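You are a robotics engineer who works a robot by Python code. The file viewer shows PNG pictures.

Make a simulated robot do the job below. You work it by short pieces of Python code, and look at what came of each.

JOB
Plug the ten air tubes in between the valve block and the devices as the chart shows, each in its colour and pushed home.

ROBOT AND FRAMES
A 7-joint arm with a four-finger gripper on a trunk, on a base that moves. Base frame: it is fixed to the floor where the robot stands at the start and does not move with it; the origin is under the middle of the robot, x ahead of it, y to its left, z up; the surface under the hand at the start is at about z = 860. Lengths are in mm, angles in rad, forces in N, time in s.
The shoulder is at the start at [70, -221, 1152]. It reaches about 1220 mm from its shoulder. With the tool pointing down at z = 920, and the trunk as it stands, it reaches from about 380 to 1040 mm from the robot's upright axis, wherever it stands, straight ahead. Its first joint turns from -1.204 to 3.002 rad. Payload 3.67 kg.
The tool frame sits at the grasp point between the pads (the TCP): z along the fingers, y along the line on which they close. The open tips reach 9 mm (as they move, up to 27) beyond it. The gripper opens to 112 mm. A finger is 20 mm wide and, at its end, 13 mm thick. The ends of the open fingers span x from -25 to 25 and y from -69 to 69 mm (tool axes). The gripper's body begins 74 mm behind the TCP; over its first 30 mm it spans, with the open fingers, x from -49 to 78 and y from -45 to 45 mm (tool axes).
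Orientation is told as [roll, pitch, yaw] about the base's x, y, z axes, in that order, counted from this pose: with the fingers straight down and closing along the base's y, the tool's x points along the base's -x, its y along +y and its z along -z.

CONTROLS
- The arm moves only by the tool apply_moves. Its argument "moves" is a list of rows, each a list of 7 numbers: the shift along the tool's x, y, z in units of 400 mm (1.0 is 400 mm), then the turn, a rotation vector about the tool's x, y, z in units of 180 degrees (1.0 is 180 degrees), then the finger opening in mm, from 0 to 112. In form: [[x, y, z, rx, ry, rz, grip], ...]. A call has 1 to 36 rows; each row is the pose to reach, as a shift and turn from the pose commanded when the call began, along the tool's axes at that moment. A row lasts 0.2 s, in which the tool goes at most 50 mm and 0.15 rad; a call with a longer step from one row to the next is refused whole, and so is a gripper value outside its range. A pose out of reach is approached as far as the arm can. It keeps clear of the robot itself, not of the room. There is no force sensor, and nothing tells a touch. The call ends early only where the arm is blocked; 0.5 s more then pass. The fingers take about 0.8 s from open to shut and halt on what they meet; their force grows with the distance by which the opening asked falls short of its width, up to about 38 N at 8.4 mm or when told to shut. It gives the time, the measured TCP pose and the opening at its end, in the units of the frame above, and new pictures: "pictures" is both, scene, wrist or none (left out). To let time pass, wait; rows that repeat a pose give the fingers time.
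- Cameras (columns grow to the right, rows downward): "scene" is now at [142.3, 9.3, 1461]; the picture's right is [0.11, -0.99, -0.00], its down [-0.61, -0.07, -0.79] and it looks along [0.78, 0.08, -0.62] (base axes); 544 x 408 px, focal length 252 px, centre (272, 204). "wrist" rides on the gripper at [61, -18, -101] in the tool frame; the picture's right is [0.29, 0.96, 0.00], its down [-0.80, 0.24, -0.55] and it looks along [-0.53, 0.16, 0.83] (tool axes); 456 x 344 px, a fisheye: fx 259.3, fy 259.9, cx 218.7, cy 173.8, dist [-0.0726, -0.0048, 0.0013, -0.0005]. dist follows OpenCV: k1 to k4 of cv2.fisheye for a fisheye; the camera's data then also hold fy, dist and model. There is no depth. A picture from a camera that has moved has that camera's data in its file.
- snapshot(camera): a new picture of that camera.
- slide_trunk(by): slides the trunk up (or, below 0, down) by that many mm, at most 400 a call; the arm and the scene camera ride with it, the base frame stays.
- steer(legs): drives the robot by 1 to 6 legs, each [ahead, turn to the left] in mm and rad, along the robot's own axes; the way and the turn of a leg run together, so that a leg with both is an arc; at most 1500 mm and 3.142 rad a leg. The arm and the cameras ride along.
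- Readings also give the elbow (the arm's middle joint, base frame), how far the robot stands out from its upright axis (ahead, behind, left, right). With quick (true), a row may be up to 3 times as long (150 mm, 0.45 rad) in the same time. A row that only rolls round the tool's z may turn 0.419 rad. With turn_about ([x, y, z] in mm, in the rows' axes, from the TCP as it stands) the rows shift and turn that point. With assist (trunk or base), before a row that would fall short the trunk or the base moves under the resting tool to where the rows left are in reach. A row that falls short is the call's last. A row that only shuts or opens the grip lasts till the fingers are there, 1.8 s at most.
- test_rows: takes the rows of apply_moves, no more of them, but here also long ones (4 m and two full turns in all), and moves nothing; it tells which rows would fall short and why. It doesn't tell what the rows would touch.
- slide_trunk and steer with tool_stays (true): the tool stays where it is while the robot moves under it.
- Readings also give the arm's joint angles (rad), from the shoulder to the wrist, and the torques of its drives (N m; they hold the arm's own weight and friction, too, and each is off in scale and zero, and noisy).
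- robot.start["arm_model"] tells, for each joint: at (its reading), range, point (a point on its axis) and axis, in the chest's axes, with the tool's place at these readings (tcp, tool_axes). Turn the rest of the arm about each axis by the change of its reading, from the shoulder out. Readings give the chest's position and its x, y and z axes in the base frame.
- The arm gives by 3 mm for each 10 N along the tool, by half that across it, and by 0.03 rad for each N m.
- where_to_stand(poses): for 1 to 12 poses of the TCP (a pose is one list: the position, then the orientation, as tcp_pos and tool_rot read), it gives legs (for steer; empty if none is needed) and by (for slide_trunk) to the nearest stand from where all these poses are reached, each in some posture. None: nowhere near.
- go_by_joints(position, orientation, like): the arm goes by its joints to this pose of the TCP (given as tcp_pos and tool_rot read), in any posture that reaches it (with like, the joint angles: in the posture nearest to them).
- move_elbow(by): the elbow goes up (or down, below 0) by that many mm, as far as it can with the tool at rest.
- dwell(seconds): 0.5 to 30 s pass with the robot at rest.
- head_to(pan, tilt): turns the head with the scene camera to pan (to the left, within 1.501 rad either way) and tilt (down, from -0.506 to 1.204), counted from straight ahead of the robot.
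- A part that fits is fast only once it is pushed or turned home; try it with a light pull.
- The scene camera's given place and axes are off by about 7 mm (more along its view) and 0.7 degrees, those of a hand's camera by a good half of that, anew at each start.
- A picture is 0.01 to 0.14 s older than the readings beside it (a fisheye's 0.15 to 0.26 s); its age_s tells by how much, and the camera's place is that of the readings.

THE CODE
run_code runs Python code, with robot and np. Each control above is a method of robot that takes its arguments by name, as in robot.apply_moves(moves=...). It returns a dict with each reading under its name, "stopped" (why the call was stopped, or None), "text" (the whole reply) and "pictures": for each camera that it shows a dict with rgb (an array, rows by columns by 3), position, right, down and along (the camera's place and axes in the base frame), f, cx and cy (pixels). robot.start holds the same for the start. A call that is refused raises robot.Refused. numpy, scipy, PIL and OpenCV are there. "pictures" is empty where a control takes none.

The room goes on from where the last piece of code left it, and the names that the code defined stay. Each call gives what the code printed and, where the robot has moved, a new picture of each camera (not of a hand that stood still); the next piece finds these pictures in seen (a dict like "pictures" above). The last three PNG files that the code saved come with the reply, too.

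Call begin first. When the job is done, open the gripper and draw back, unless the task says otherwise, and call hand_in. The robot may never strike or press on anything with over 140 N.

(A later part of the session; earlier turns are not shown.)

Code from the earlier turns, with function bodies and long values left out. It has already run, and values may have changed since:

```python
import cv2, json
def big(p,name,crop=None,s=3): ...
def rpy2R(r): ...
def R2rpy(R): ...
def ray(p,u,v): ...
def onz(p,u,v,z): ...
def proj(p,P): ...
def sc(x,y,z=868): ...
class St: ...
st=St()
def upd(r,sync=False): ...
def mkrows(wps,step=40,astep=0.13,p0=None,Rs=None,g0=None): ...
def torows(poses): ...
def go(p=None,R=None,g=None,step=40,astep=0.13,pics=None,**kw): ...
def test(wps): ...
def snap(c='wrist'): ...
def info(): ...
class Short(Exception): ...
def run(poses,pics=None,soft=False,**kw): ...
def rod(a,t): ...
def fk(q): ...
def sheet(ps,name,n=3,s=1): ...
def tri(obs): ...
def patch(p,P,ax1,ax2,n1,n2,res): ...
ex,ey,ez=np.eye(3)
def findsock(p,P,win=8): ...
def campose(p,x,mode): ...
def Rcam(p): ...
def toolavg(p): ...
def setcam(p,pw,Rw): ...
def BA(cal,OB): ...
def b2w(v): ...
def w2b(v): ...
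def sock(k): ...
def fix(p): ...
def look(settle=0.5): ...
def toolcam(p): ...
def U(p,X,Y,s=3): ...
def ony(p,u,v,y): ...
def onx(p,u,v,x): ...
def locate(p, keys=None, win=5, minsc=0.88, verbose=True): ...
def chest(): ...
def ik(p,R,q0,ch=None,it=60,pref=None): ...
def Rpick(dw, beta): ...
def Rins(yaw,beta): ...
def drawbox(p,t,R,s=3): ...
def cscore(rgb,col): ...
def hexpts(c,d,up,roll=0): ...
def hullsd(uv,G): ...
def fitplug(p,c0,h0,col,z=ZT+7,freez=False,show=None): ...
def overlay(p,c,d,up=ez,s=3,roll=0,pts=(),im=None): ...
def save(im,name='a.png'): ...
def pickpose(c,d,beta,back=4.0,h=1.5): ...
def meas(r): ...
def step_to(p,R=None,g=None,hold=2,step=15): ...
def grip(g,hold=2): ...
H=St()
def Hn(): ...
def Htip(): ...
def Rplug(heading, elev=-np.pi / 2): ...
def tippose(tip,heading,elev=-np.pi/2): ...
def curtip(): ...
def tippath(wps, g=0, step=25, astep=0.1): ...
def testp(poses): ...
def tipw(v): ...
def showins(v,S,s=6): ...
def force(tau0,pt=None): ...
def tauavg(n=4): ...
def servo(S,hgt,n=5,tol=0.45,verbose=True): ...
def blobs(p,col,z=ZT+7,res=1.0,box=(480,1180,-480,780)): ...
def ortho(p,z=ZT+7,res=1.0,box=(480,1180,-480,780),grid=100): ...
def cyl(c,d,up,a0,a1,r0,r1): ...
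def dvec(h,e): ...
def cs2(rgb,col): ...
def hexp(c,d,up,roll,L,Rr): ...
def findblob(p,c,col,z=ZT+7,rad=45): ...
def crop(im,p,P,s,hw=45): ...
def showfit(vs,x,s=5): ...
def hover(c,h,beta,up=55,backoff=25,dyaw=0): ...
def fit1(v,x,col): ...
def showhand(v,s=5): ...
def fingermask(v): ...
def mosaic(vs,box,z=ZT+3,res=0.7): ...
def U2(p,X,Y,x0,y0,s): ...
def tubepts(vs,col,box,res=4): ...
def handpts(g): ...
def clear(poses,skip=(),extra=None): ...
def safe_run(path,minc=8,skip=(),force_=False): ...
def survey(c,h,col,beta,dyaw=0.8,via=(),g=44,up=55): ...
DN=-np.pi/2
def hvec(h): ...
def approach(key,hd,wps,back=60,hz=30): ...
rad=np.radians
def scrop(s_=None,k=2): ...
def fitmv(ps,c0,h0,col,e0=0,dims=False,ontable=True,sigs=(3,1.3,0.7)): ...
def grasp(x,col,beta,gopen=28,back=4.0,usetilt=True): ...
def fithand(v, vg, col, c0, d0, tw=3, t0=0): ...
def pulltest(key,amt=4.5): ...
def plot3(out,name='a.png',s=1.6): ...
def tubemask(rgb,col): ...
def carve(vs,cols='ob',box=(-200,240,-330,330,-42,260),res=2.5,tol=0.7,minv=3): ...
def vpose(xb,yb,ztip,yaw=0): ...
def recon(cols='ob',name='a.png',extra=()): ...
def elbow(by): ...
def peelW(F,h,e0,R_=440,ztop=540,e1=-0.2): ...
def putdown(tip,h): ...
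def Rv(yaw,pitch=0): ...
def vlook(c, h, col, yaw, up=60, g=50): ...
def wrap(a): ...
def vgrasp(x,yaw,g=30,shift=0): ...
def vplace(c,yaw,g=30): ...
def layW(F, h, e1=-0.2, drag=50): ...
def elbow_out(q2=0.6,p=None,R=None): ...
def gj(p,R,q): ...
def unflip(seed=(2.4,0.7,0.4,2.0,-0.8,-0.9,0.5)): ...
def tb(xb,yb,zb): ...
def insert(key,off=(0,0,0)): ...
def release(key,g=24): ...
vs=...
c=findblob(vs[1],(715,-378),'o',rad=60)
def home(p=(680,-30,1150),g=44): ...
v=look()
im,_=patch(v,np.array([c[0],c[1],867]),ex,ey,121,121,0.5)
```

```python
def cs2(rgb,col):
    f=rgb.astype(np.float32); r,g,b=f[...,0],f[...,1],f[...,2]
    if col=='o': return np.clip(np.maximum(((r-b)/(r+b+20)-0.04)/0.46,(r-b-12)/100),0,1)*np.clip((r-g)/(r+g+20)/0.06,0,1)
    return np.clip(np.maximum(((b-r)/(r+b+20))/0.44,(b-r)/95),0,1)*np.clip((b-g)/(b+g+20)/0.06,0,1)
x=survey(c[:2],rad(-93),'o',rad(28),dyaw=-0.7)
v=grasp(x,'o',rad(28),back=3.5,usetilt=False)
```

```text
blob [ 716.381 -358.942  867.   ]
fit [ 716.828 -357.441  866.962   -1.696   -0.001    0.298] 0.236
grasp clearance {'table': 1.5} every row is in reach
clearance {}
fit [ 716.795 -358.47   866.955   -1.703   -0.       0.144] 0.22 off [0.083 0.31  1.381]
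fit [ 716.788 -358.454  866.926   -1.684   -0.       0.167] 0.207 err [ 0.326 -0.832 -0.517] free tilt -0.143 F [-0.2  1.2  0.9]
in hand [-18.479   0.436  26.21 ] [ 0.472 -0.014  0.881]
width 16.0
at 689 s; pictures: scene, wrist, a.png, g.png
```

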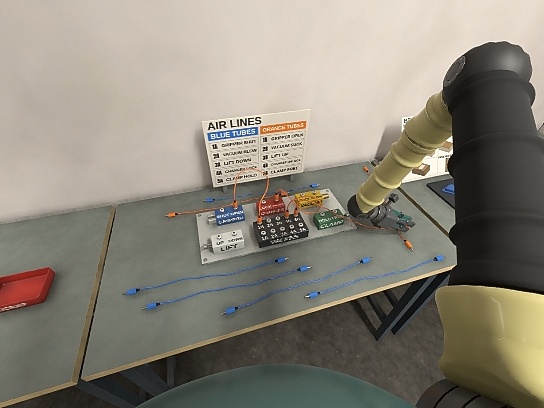

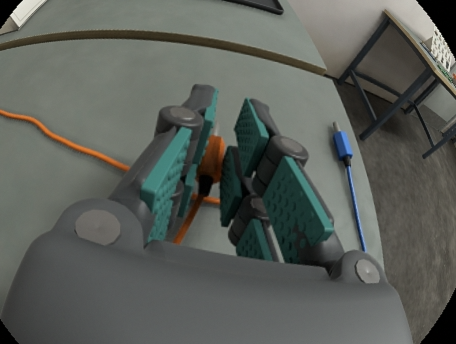

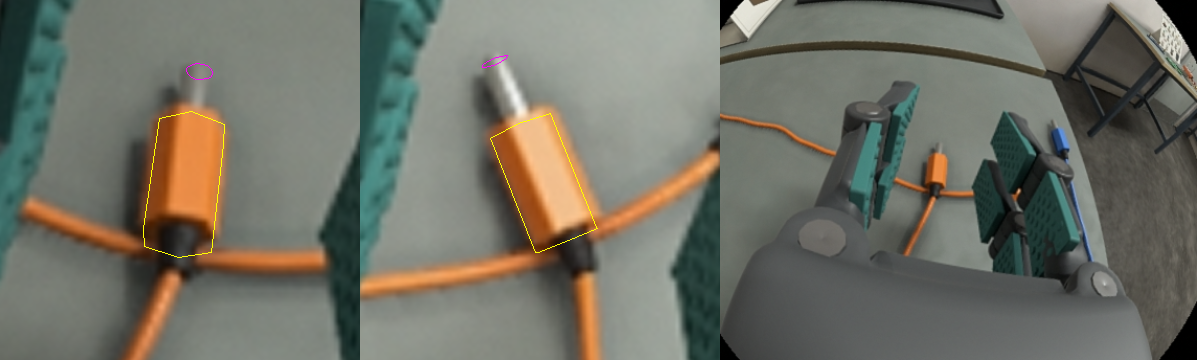

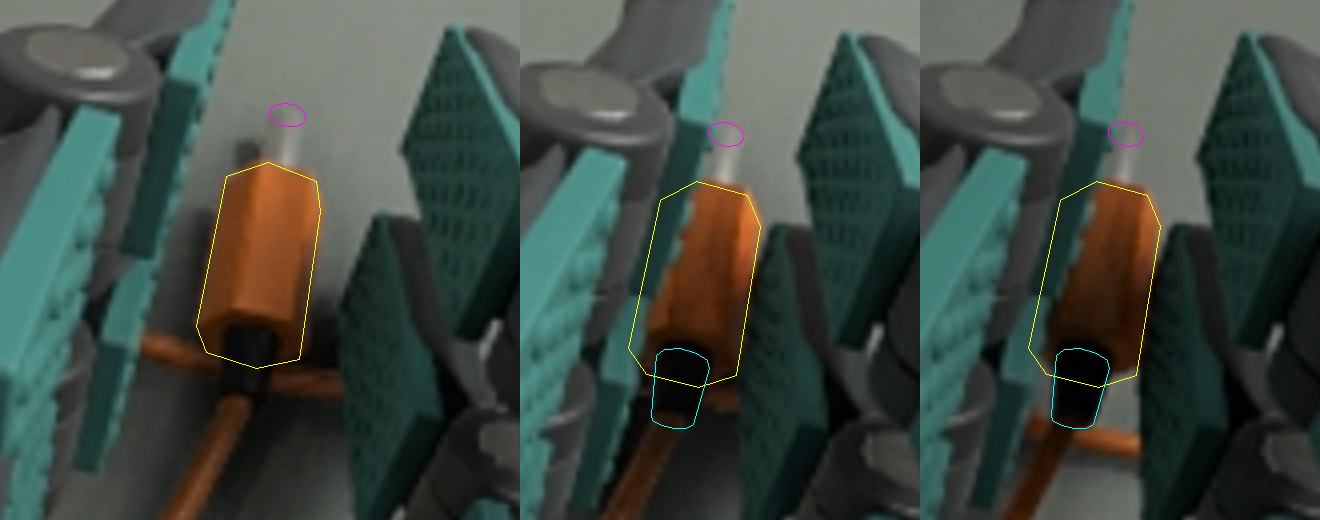

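```python
H.c=H.c+0.4*Hn()+0.3*H.d
hd=rad(-165)
v=approach('FREE',hd,[(curtip(),H.h,0),([730,-330,990],H.h,-0.6),([750,-250,1020],rad(-120),DN),([760,-170,990],rad(-155),DN)],back=50,hz=30)
```

```text
locate ['3A', '3B', '4A', '5A'] dx [-0.1  0.4 -0.5] [-0.  0. -0.] px 0.03
t 698.3 p [ 811.5 -127.8  973. ] err [ 0.5  0.  -0.8] rerr [ 0.003 -0.     0.001] w 16.0 q [ 2.396  0.595 -0.126  1.955 -0.756  0.042 -0.066]
tip-sock [-0.032  0.866 10.893]
home clearance {'clamp': 2.6, 'pHOLD': 28.3, 'plate': 38.2} open {'clamp': 2.3, 'pHOLD': 25.1, 'plate': 38.2}
at 698 s; pictures: scene, wrist, a.png
```

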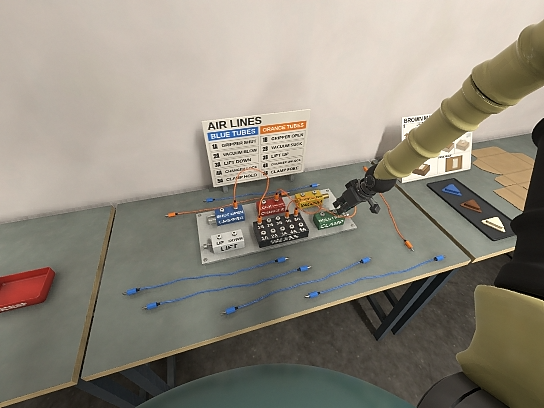

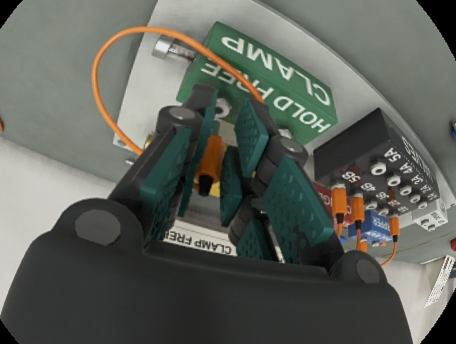

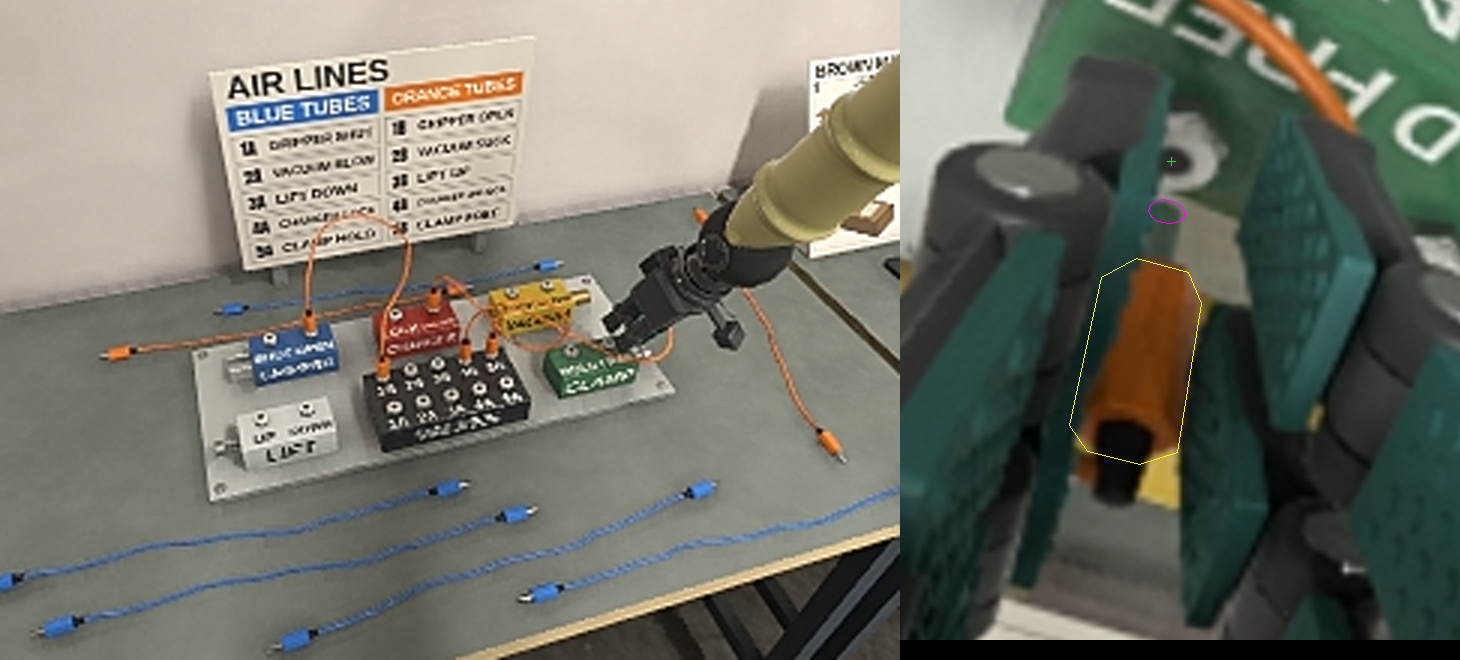

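```python
W=[(curtip(),hd,DN),(tb(-30,-260,110),hd,DN),(tb(0,-380,170),rad(-130),DN),(tb(50,-440,90),rad(-110),DN),(tb(55,-430,10),rad(-110),DN)]
safe_run(tippath(W,step=15)); robot.dwell(seconds=1); im1=scrop(k=2.5); v=look(); a=v['rgb']
W=[W[-1],(tb(20,-380,0),rad(-120),DN),(tb(-30,-310,10),rad(-140),DN),(tb(-45,-250,25),rad(-150),DN)]
safe_run(tippath(W,step=10)); robot.dwell(seconds=1); im2=scrop(k=2.5); v=look()
save(np.hstack([im1,im2]),'a.png'); big(np.hstack([a,v['rgb']]),'b.png',None,1.6)
```

```text
at 715 s; pictures: scene, wrist, a.png, b.png
```

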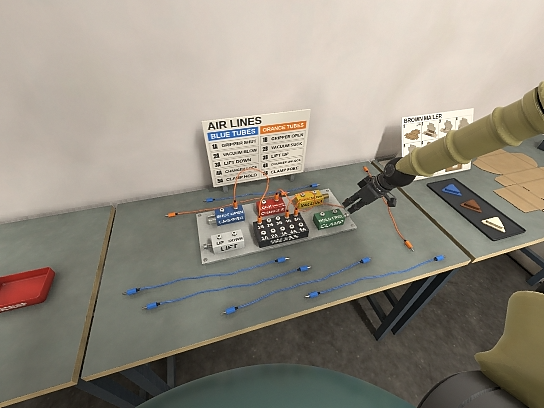

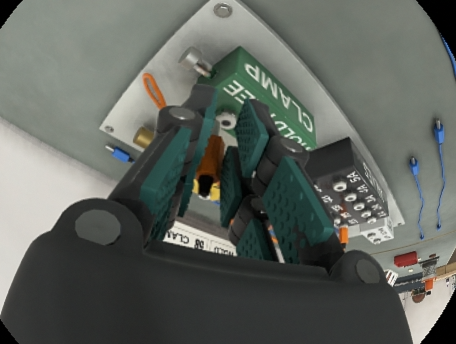

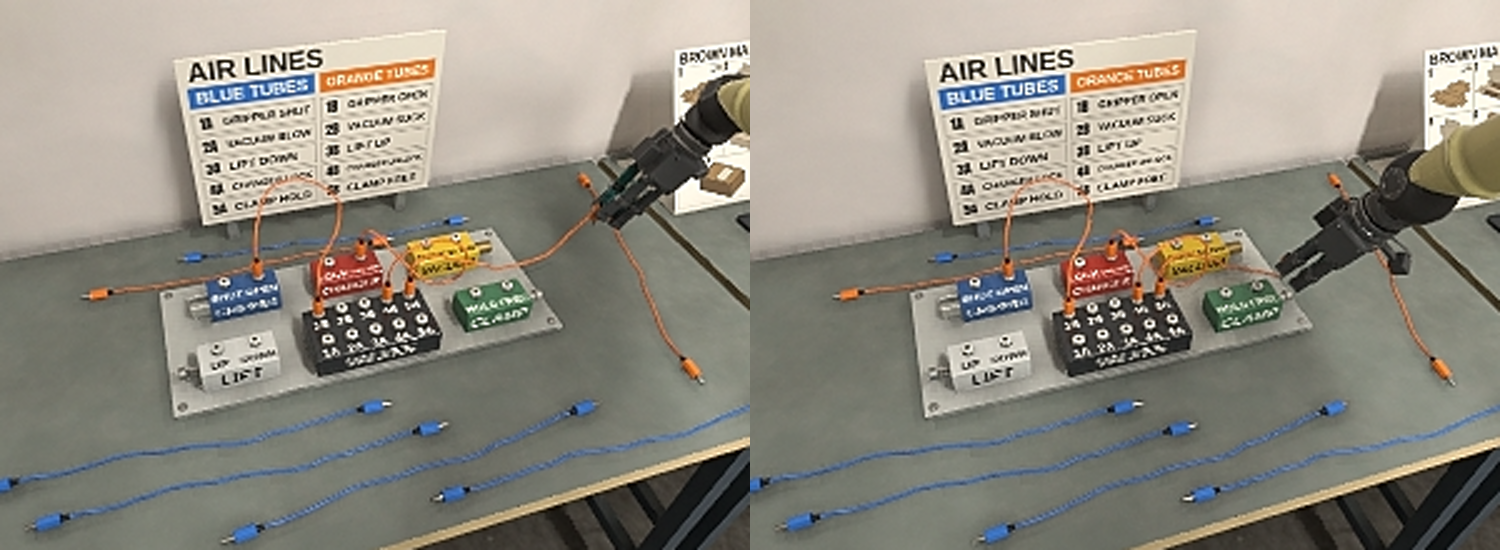

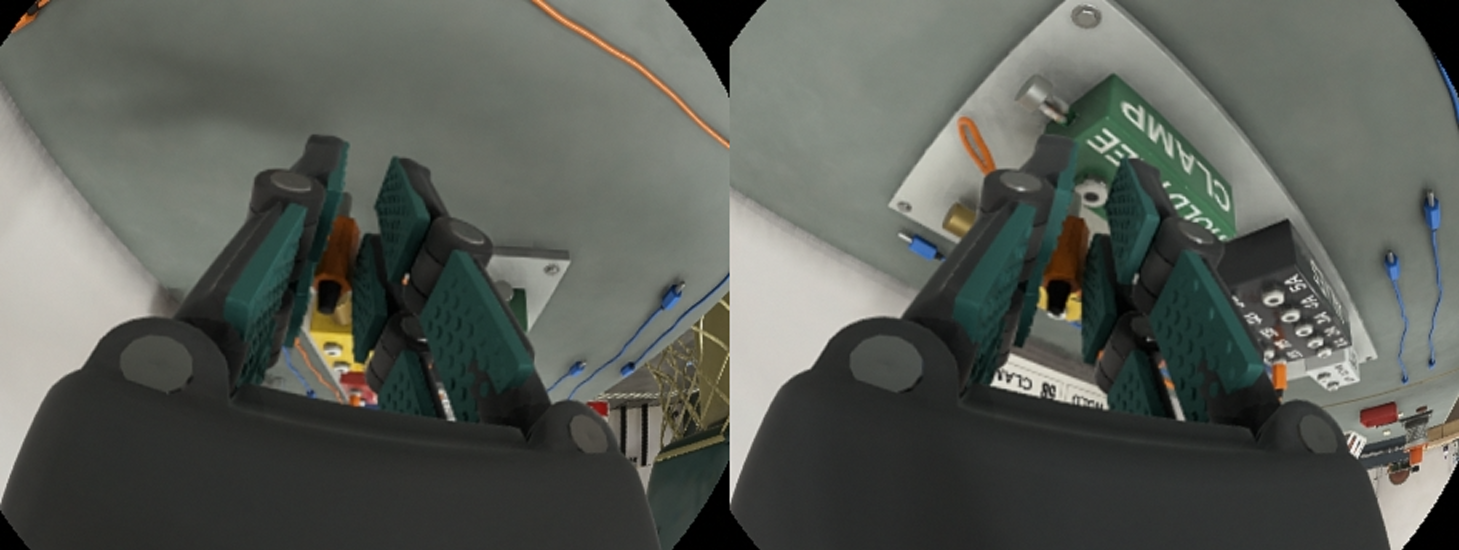

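```python
W=[(curtip(),rad(-150),DN),(tb(-10,-330,90),rad(-110),-1.2),(tb(20,-470,130),rad(-78),-0.3),(tb(25,-520,130),rad(-78),0.0)]
safe_run(tippath(W,step=12)); robot.dwell(seconds=1); s_=snap('scene'); a=s_['rgb'][120:240,270:440]; va=look()
W=[W[-1],(tb(10,-400,130),rad(-78),0.0)]
safe_run(tippath(W,step=12)); robot.dwell(seconds=1); s_=snap('scene'); b=s_['rgb'][120:240,270:440]; vb=look()
big(np.hstack([a,b]),'a.png',None,4); big(np.hstack([va['rgb'][100:260,150:280],vb['rgb'][100:260,150:280]]),'b.png',None,4)
```

```text
at 727 s; pictures: scene, wrist, a.png, b.png
```

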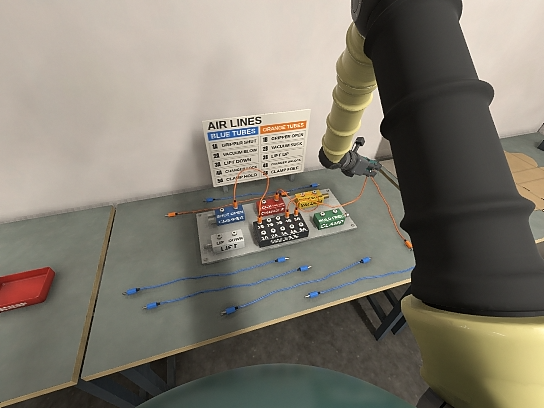

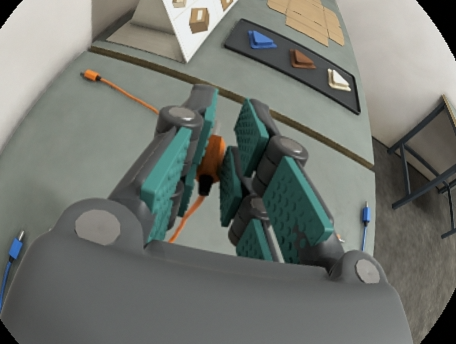

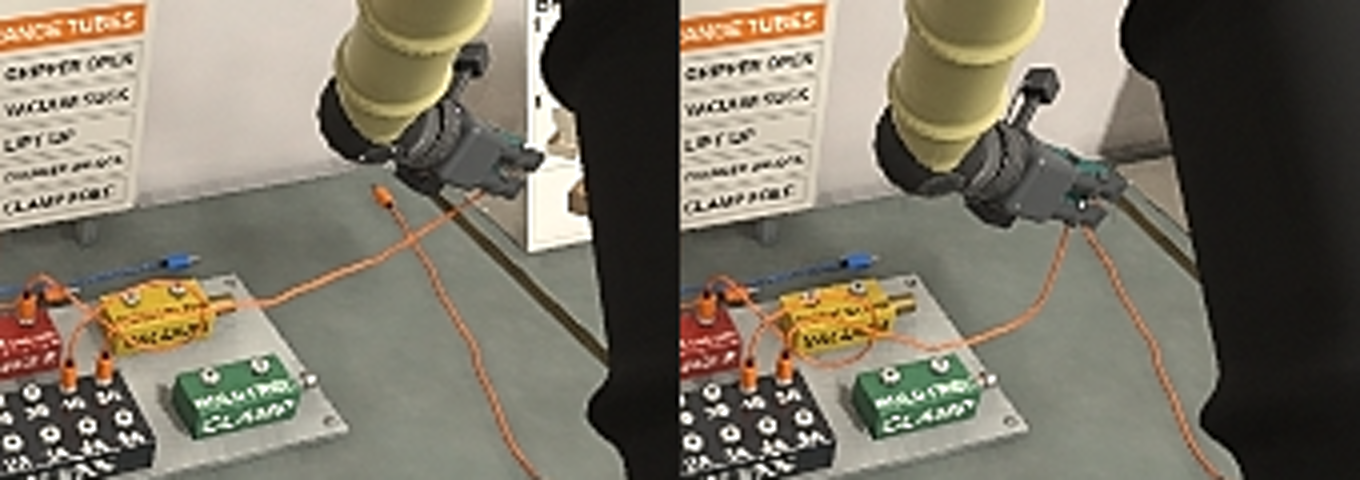

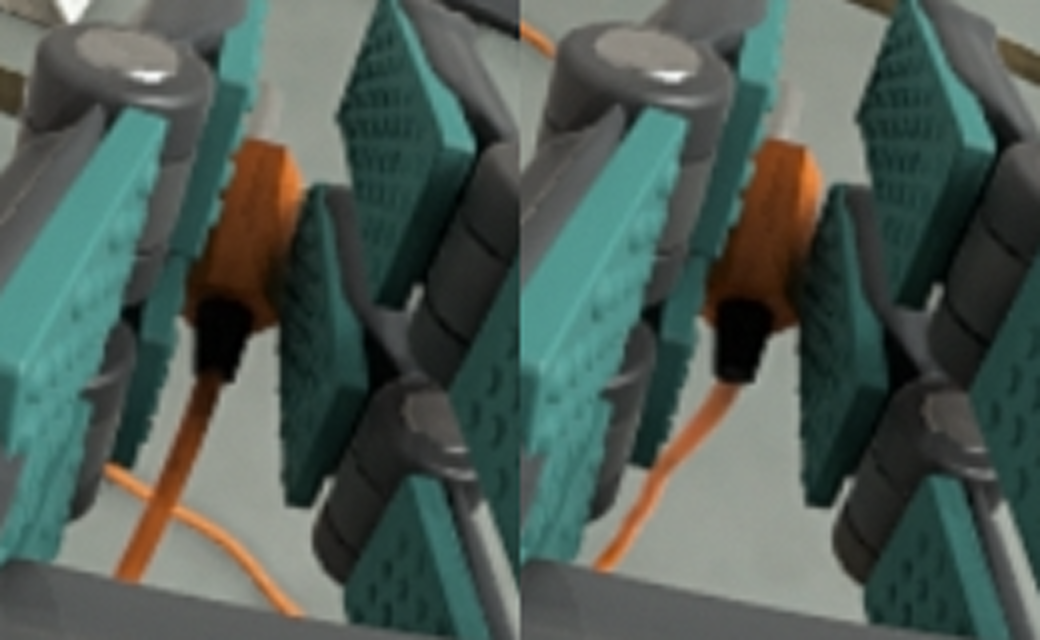

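```python
W=[(curtip(),rad(-78),0.0),(tb(35,-450,110),rad(-90),-0.8),(tb(50,-440,70),rad(-110),DN),(tb(55,-430,10),rad(-110),DN),(tb(20,-380,0),rad(-120),DN),(tb(-30,-310,10),rad(-140),DN),(tb(-45,-250,25),rad(-150),DN)]
safe_run(tippath(W,step=11))
v=approach('FREE',rad(-155),[W[-1]],back=10,hz=25)
```

```text
locate ['2B', '3A', '4A', '5A', 'SUCK'] dx [-0.   0.6  1.2] [-0.001 -0.001 -0.   ] px 0.04
t 739.8 p [ 813.2 -132.1  972.2] err [ 0.5  0.4 -1.6] rerr [0.002 0.006 0.003] w 16.0 q [ 2.409  0.723 -0.061  1.909 -0.456 -0.091 -0.614]
tip-sock [-0.222  0.962 11.366]
home clearance {'clamp': 2.2, 'pHOLD': 28.3, 'plate': 38.2} open {'clamp': 3.0, 'pHOLD': 25.4, 'plate': 38.2}
at 740 s; pictures: scene, wrist, a.png
```

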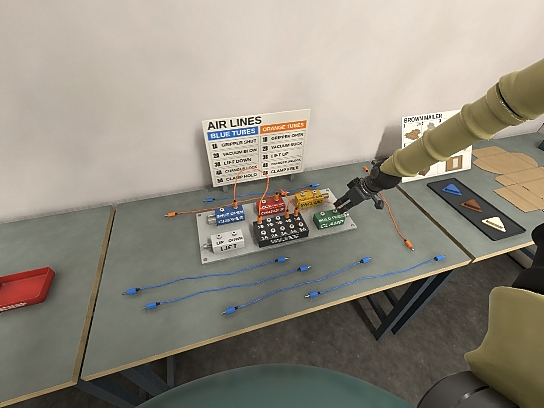

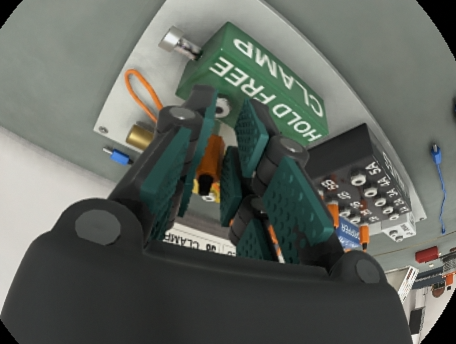

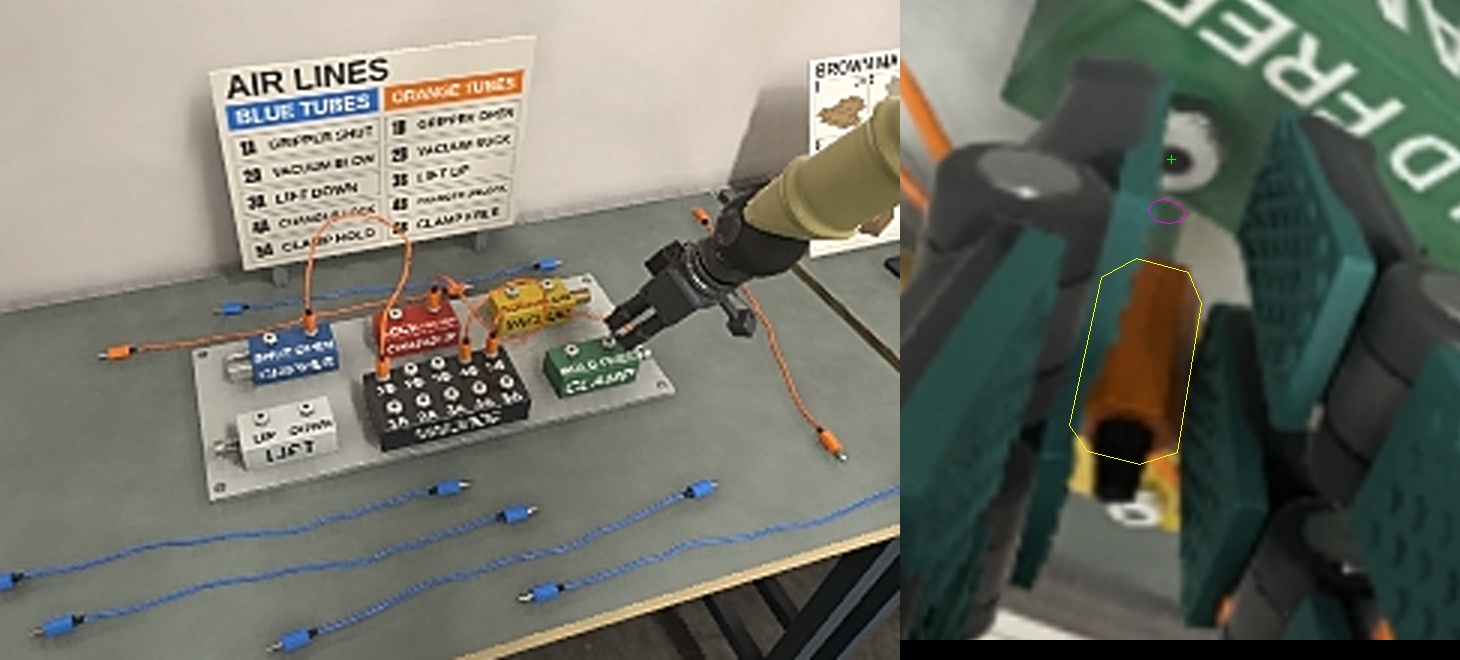

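```python
ok=insert('FREE')
if ok:
    hv=release('FREE'); go(st.cp+hv*50+[0,0,25],step=15); go(st.cp+hv*30+[0,0,70]); go([740,-120,1130],Rv(0,-0.1),g=112)
    v=look(); big(v['rgb'][:270],'b.png',None,2.5)
```

```text
servo 3 [ 0.1 -0.2 -0.3]
0.4/-2N -1.7/-4N -4.0/-2N -5.3/3N -9.1/-0N -10.8/7N -13.3/10N -15.9/11N -15.7/19N | tip [  1.    0.7 -15.7] w 16.0 n 2
pull: tip [  0.7   0.5 -15.6] F [  3.3   2.8 -10.6]
OK
at 764 s; pictures: scene, wrist, i.png, b.png
```

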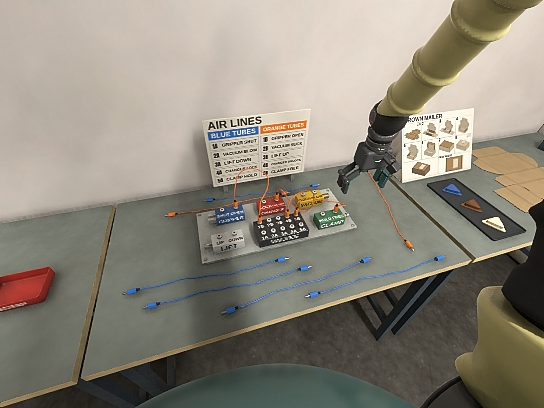

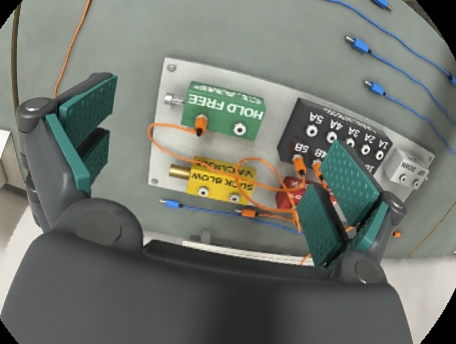

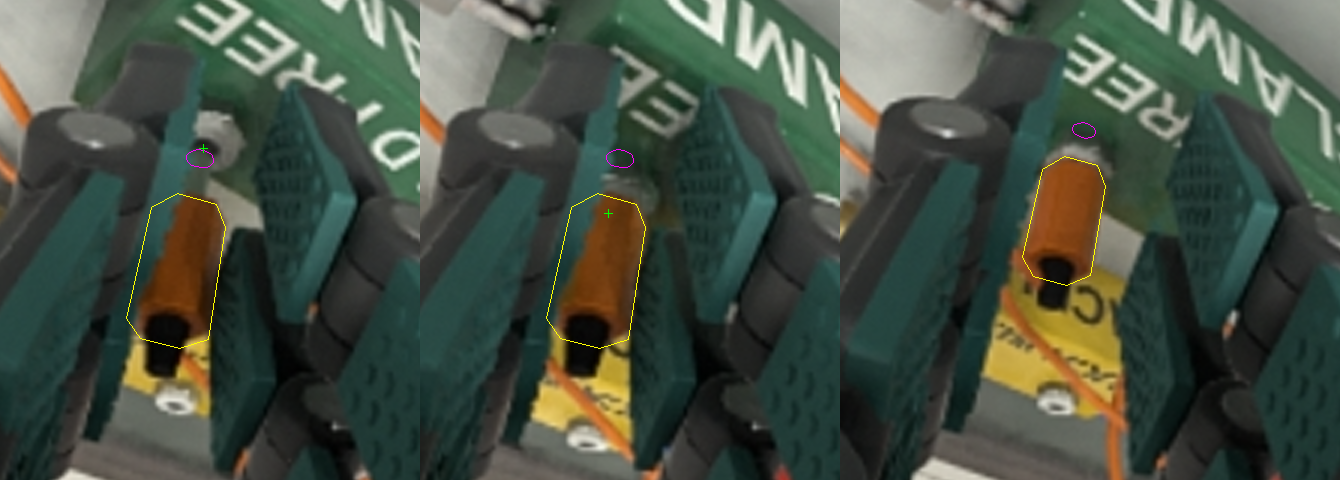

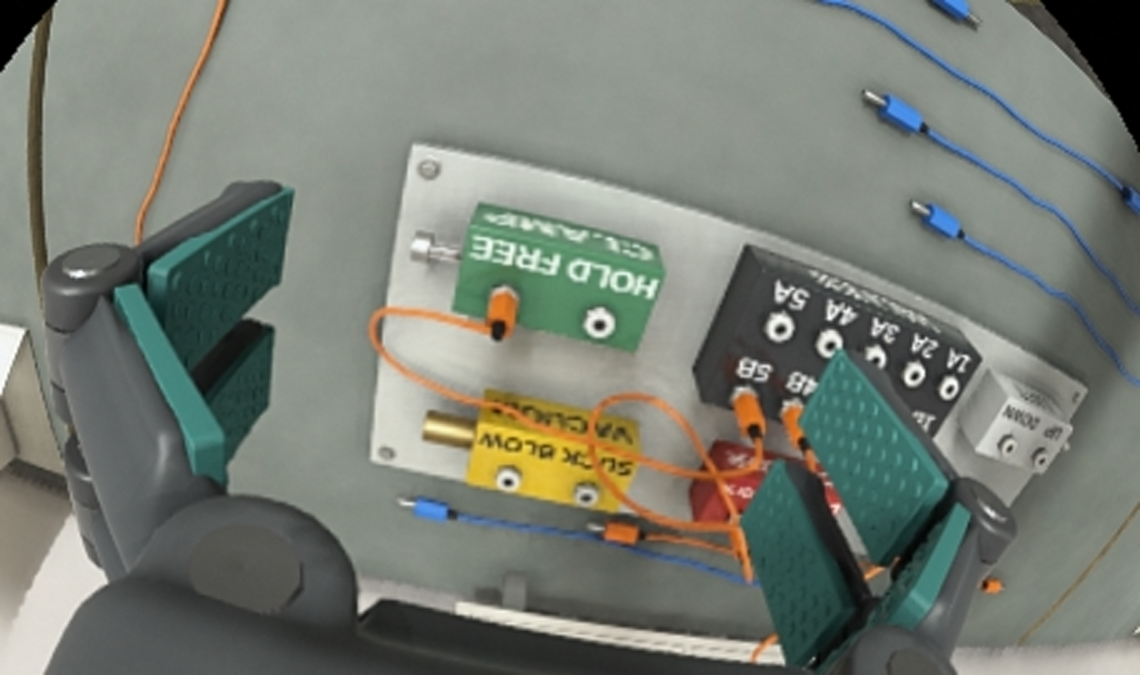

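```python
home()
x=survey((630,-151),rad(-82),'b',rad(27),dyaw=-0.7)
v=grasp(x,'b',rad(27),back=4.5,usetilt=False)
W=[(curtip(),H.h,0),([650,-110,960],H.h,-0.5),([700,-20,990],rad(-100),DN)]
safe_run(tippath(W,step=18)); v=look(); save(np.hstack([scrop(k=2.5),cv2.resize(v['rgb'],(729,550))]),'a.png')
```

```text
blob [ 631.363 -152.013  867.   ]
fit [ 631.608 -151.549  867.053   -1.446    0.      -0.108] 0.095
grasp clearance {'table': 1.5} every row is in reach
clearance {}
fit [ 631.561 -151.282  867.112   -1.455    0.001   -0.043] 0.11 off [-0.167 -0.04   1.385]
fit [ 631.025 -151.86   867.076   -1.449    0.       0.074] 0.107 err [-0.86  -0.042 -0.647] free tilt 0.031 F [-0.   0.4  0.8]
in hand [-17.206  -0.266  28.26 ] [ 0.456 -0.008  0.89 ]
width 15.8
at 784 s; pictures: scene, wrist, g.png, a.png
```

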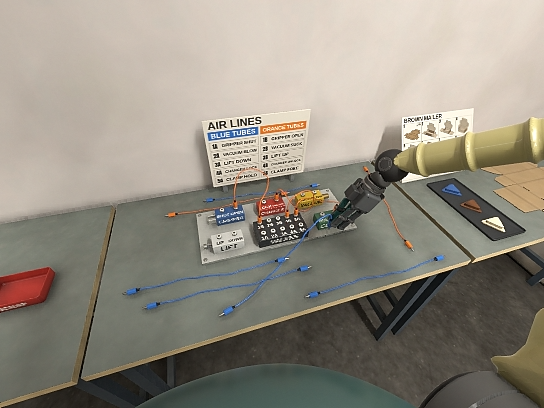

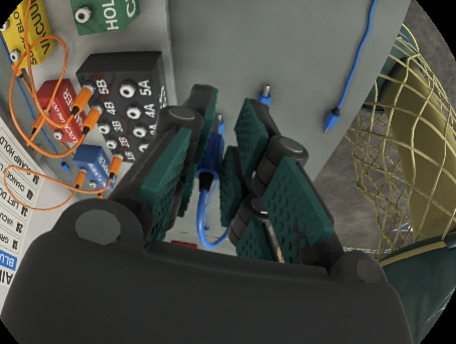

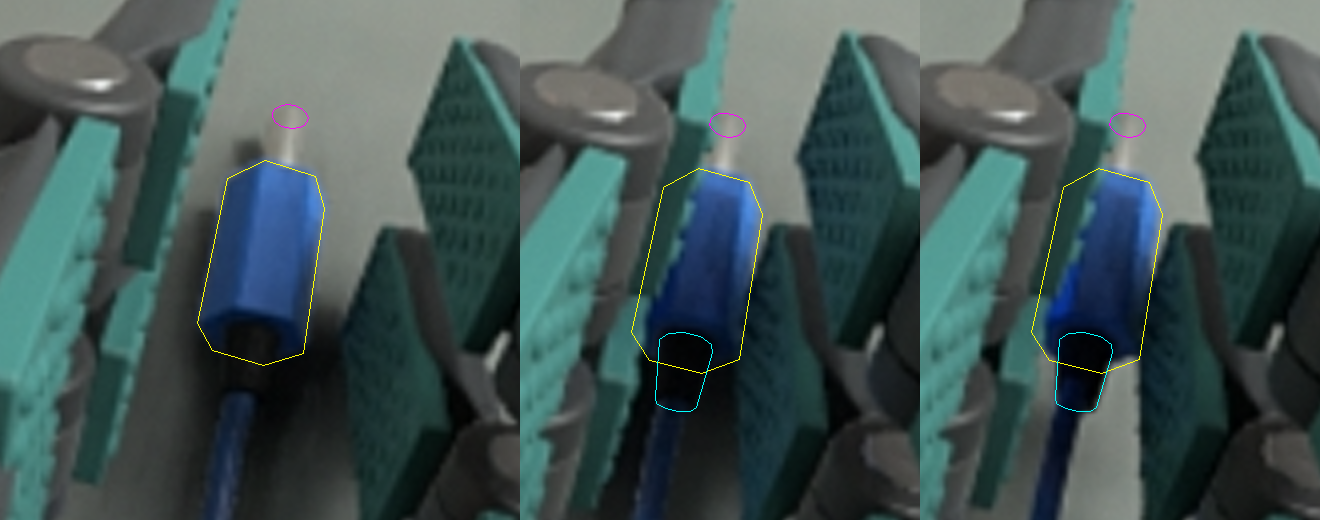

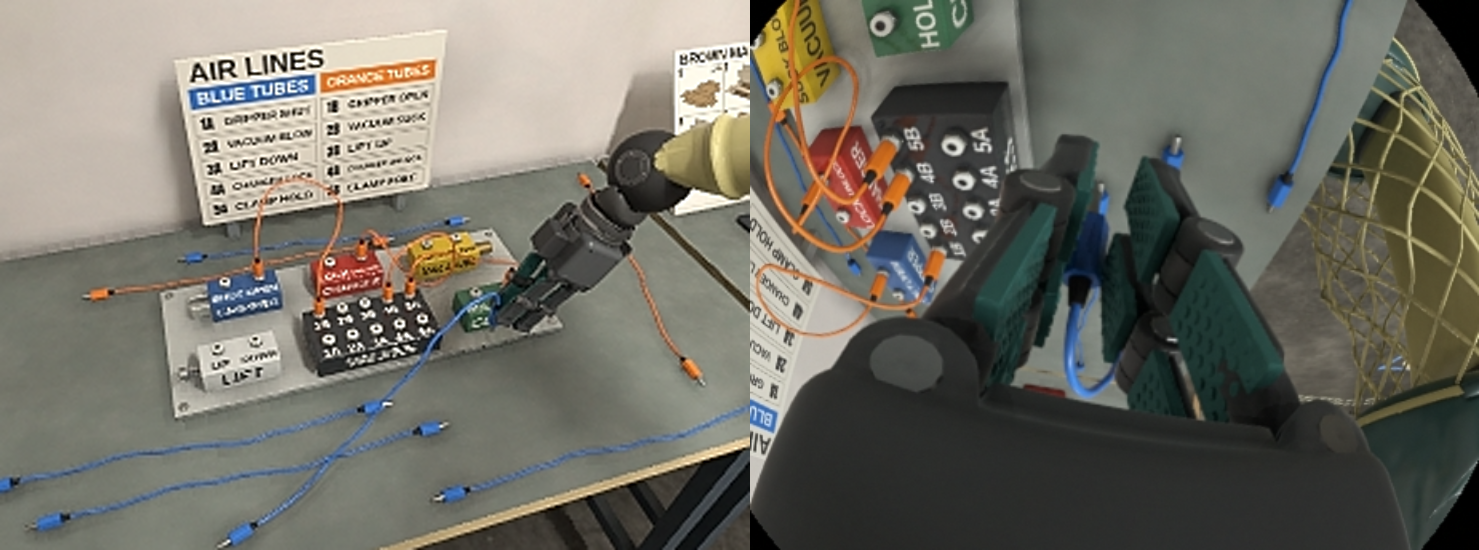

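```python
hd=rad(-167)
v=approach('4A',hd,[(curtip(),rad(-100),DN),([720,40,970],hd,DN)],back=50,hz=26)
```

```text
locate ['1A', '5A', 'DOWN', 'UP', 'BLOW', 'SUCK', 'HOLD'] dx [-0.2  1.2  0.6] [-0.002 -0.001 -0.   ] px 0.06
t 788.8 p [771.6  63.1 975.7] err [-1.1  0.7 -0.7] rerr [ 0.005 -0.001 -0.001] w 15.8 q [ 2.361  0.201 -0.023  2.169 -0.213  0.264 -0.182]
tip-sock [-1.049  1.751 12.452]
home clearance {'valves': 7.3, 'p5A': 11.3, 'p3A': 16.7, 'p4B': 38.6} open {'valves': 6.8, 'p5A': 9.4, 'p3A': 14.9, 'p5B': 37.0}
at 789 s; pictures: scene, wrist, a.png
```

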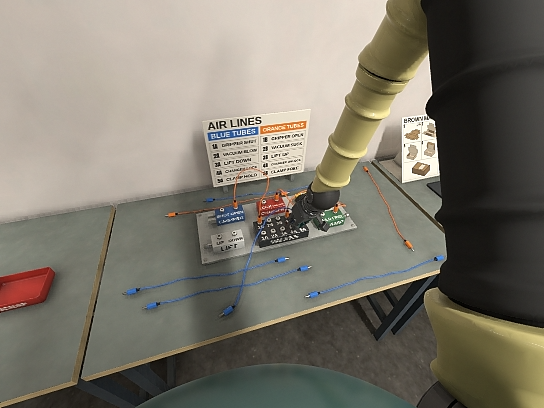

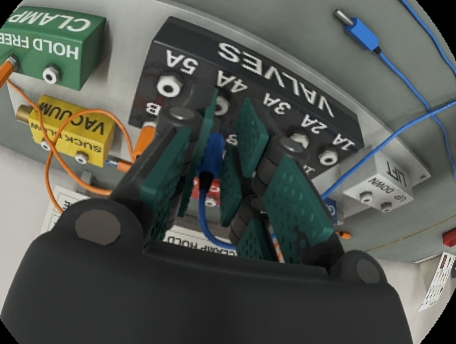

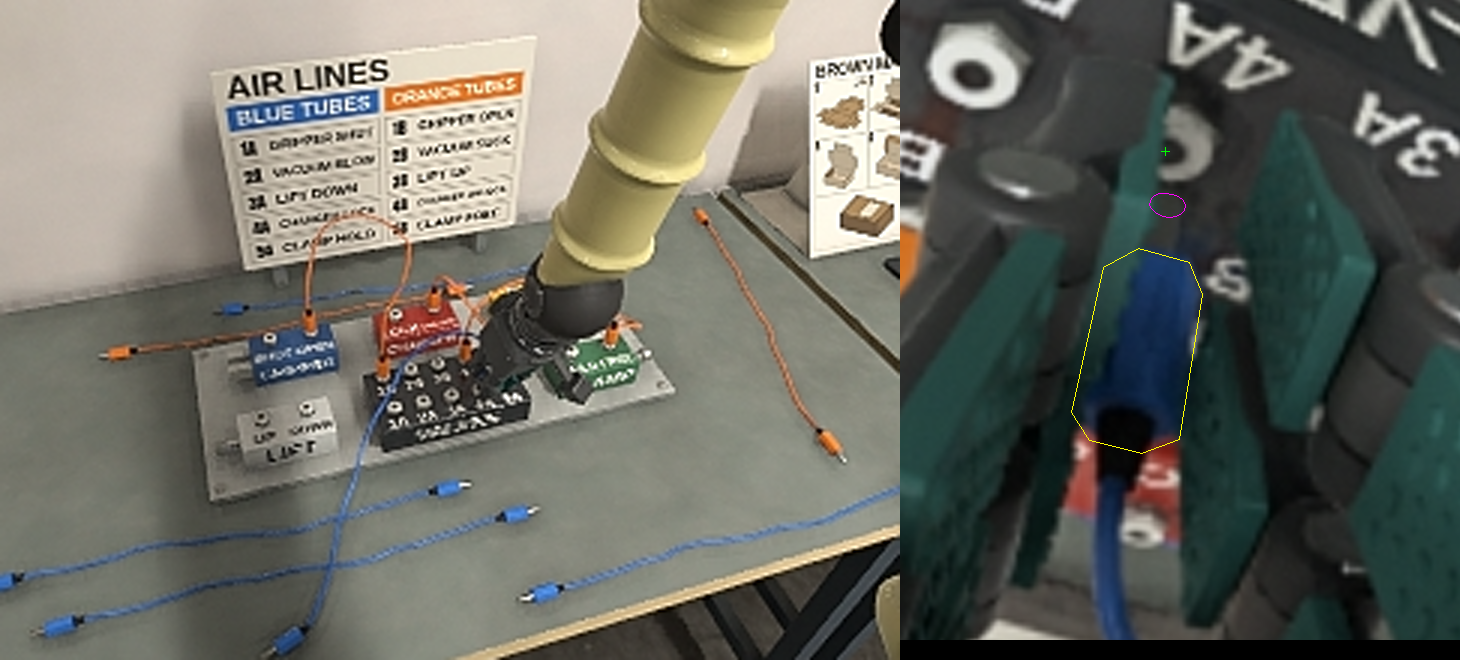

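```python
ok=insert('4A')
if ok:
    hv=release('4A'); go(st.cp+hv*50+[0,0,20],step=15); go(st.cp+hv*20+[0,0,80]); home((660,0,1130))
    x=survey((566,330),rad(112),'b',rad(28),dyaw=0.6); info()
```

```text
servo 6 [-0.4 -0.1 -0.1]
1.4/-2N -0.9/1N -3.8/0N -5.2/2N -8.9/2N -10.4/6N -14.2/5N -15.6/12N -15.7/16N | tip [  0.1   0.5 -15.7] w 15.8 n 3
pull: tip [ -0.5   0.3 -15.3] F [  3.1   0.1 -11.8]
OK
blob [564.704 334.614 867.   ]
fit [565.289 333.581 867.092   2.005   0.     -0.006] 0.138
grasp clearance {'table': 1.5} every row is in reach
t 817.4 p [581.4 294.8 950. ] err [-0.9 -1.1 -1. ] rerr [0.005 0.001 0.   ] w 43.6 q [ 2.042  0.333  0.295  2.047  0.623 -0.812  0.38 ]
at 817 s; pictures: scene, wrist, i.png, a.png
```

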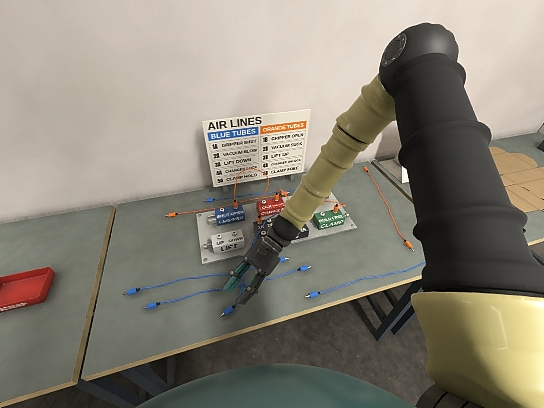

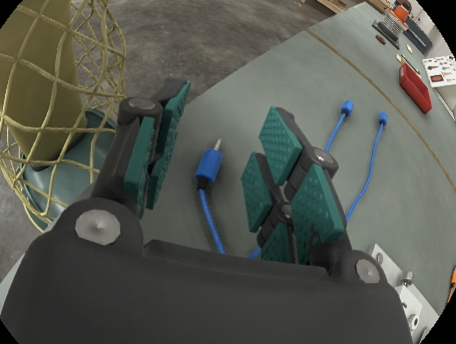

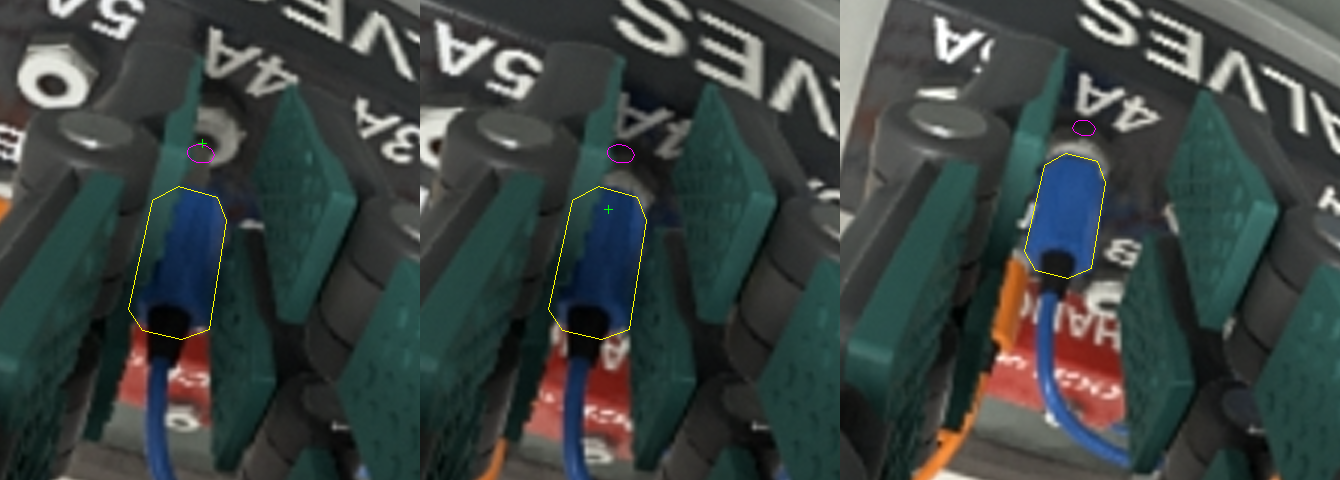

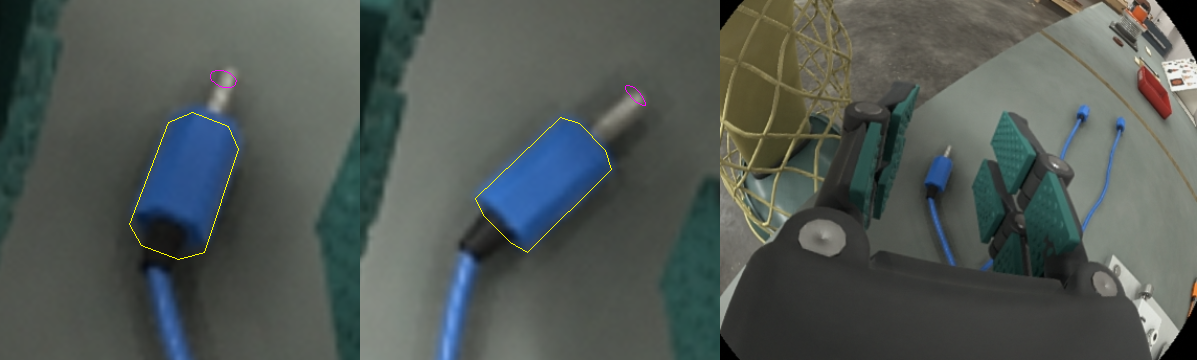

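```python
v=grasp(x,'b',rad(26),back=5,usetilt=False)
hd=rad(112); S=sock('LOCK')
print('home',clear([(*tippose(S-[0,0,16.3],hd),24)],('LOCK',)))
W=[(curtip(),H.h,0),(tb(-200,200,120),H.h,-0.5),(tb(-110,130,260),hd,-1.1),(tb(0,60,320),hd,DN),(tb(100,25,300),hd,DN),(tb(110,27,200),hd,DN),(tb(106,27,110),hd,DN),(tb(104,27,30),hd,DN)]
print(testp(tippath(W)),clear(tippath(W)))
```

```text
clearance {}
fit [565.696 334.285 867.148   1.985   0.001  -0.052] 0.154 off [-2.143 -0.464  0.92 ]
fit [565.331 334.217 867.451   1.981   0.001  -0.068] 0.165 err [ 0.09  -0.77   0.186] free tilt 0.056 F [ 0.   0.3 -0.2]
in hand [-17.405  -0.101  29.222] [0.438 0.008 0.899]
width 15.8
home {'changer': 9.3, 'pUNLOCK': 37.3, 'pOPEN': 39.3}
every row is in reach {}
at 824 s; pictures: scene, wrist, g.png
```

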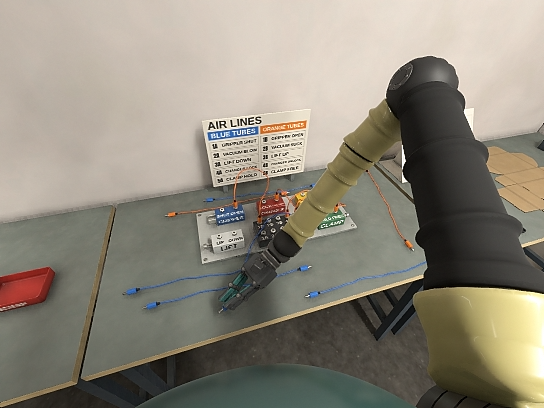

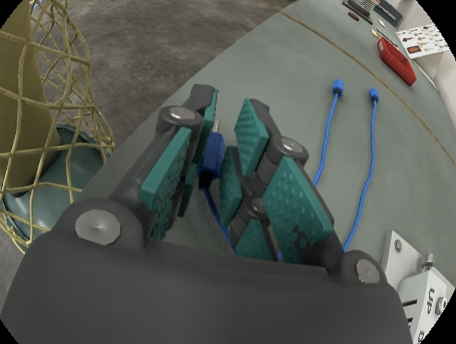

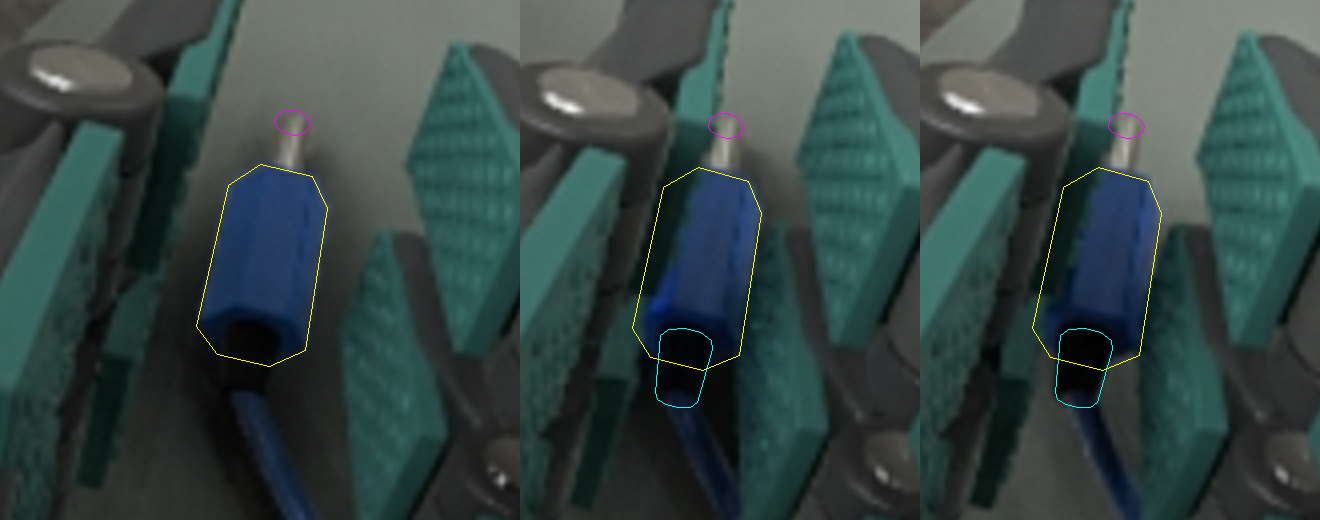

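```python
W=[(curtip(),H.h,0),(tb(-200,200,120),H.h,-0.5),(tb(-110,130,260),hd,-1.1),(tb(0,30,320),hd,DN),(tb(90,-70,290),hd,DN),(tb(110,-50,210),hd,DN),(tb(110,15,150),hd,DN),(tb(104,34,100),hd,DN)]
ims=[]
for i,j in ((0,4),(4,5),(5,7)):
    safe_run(tippath(W[i:j+1],step=15)); robot.dwell(seconds=1); ims.append(scrop(k=2))
save(np.hstack(ims)); v=locate(look()); big(v,'b.png',None,2); info()
```

```text
locate ['3A', '3B', '5A', 'HOLD'] dx [-0.5  0.2  0.5] [0.001 0.001 0.001] px 0.04
t 844.7 p [ 945.2  174.  1066. ] err [1.3 0.8 0.2] rerr [-0.004 -0.002 -0.   ] w 15.8 q [ 2.279 -0.258  0.019  1.543 -0.471 -0.7    1.773]
at 845 s; pictures: scene, wrist, a.png, b.png
```

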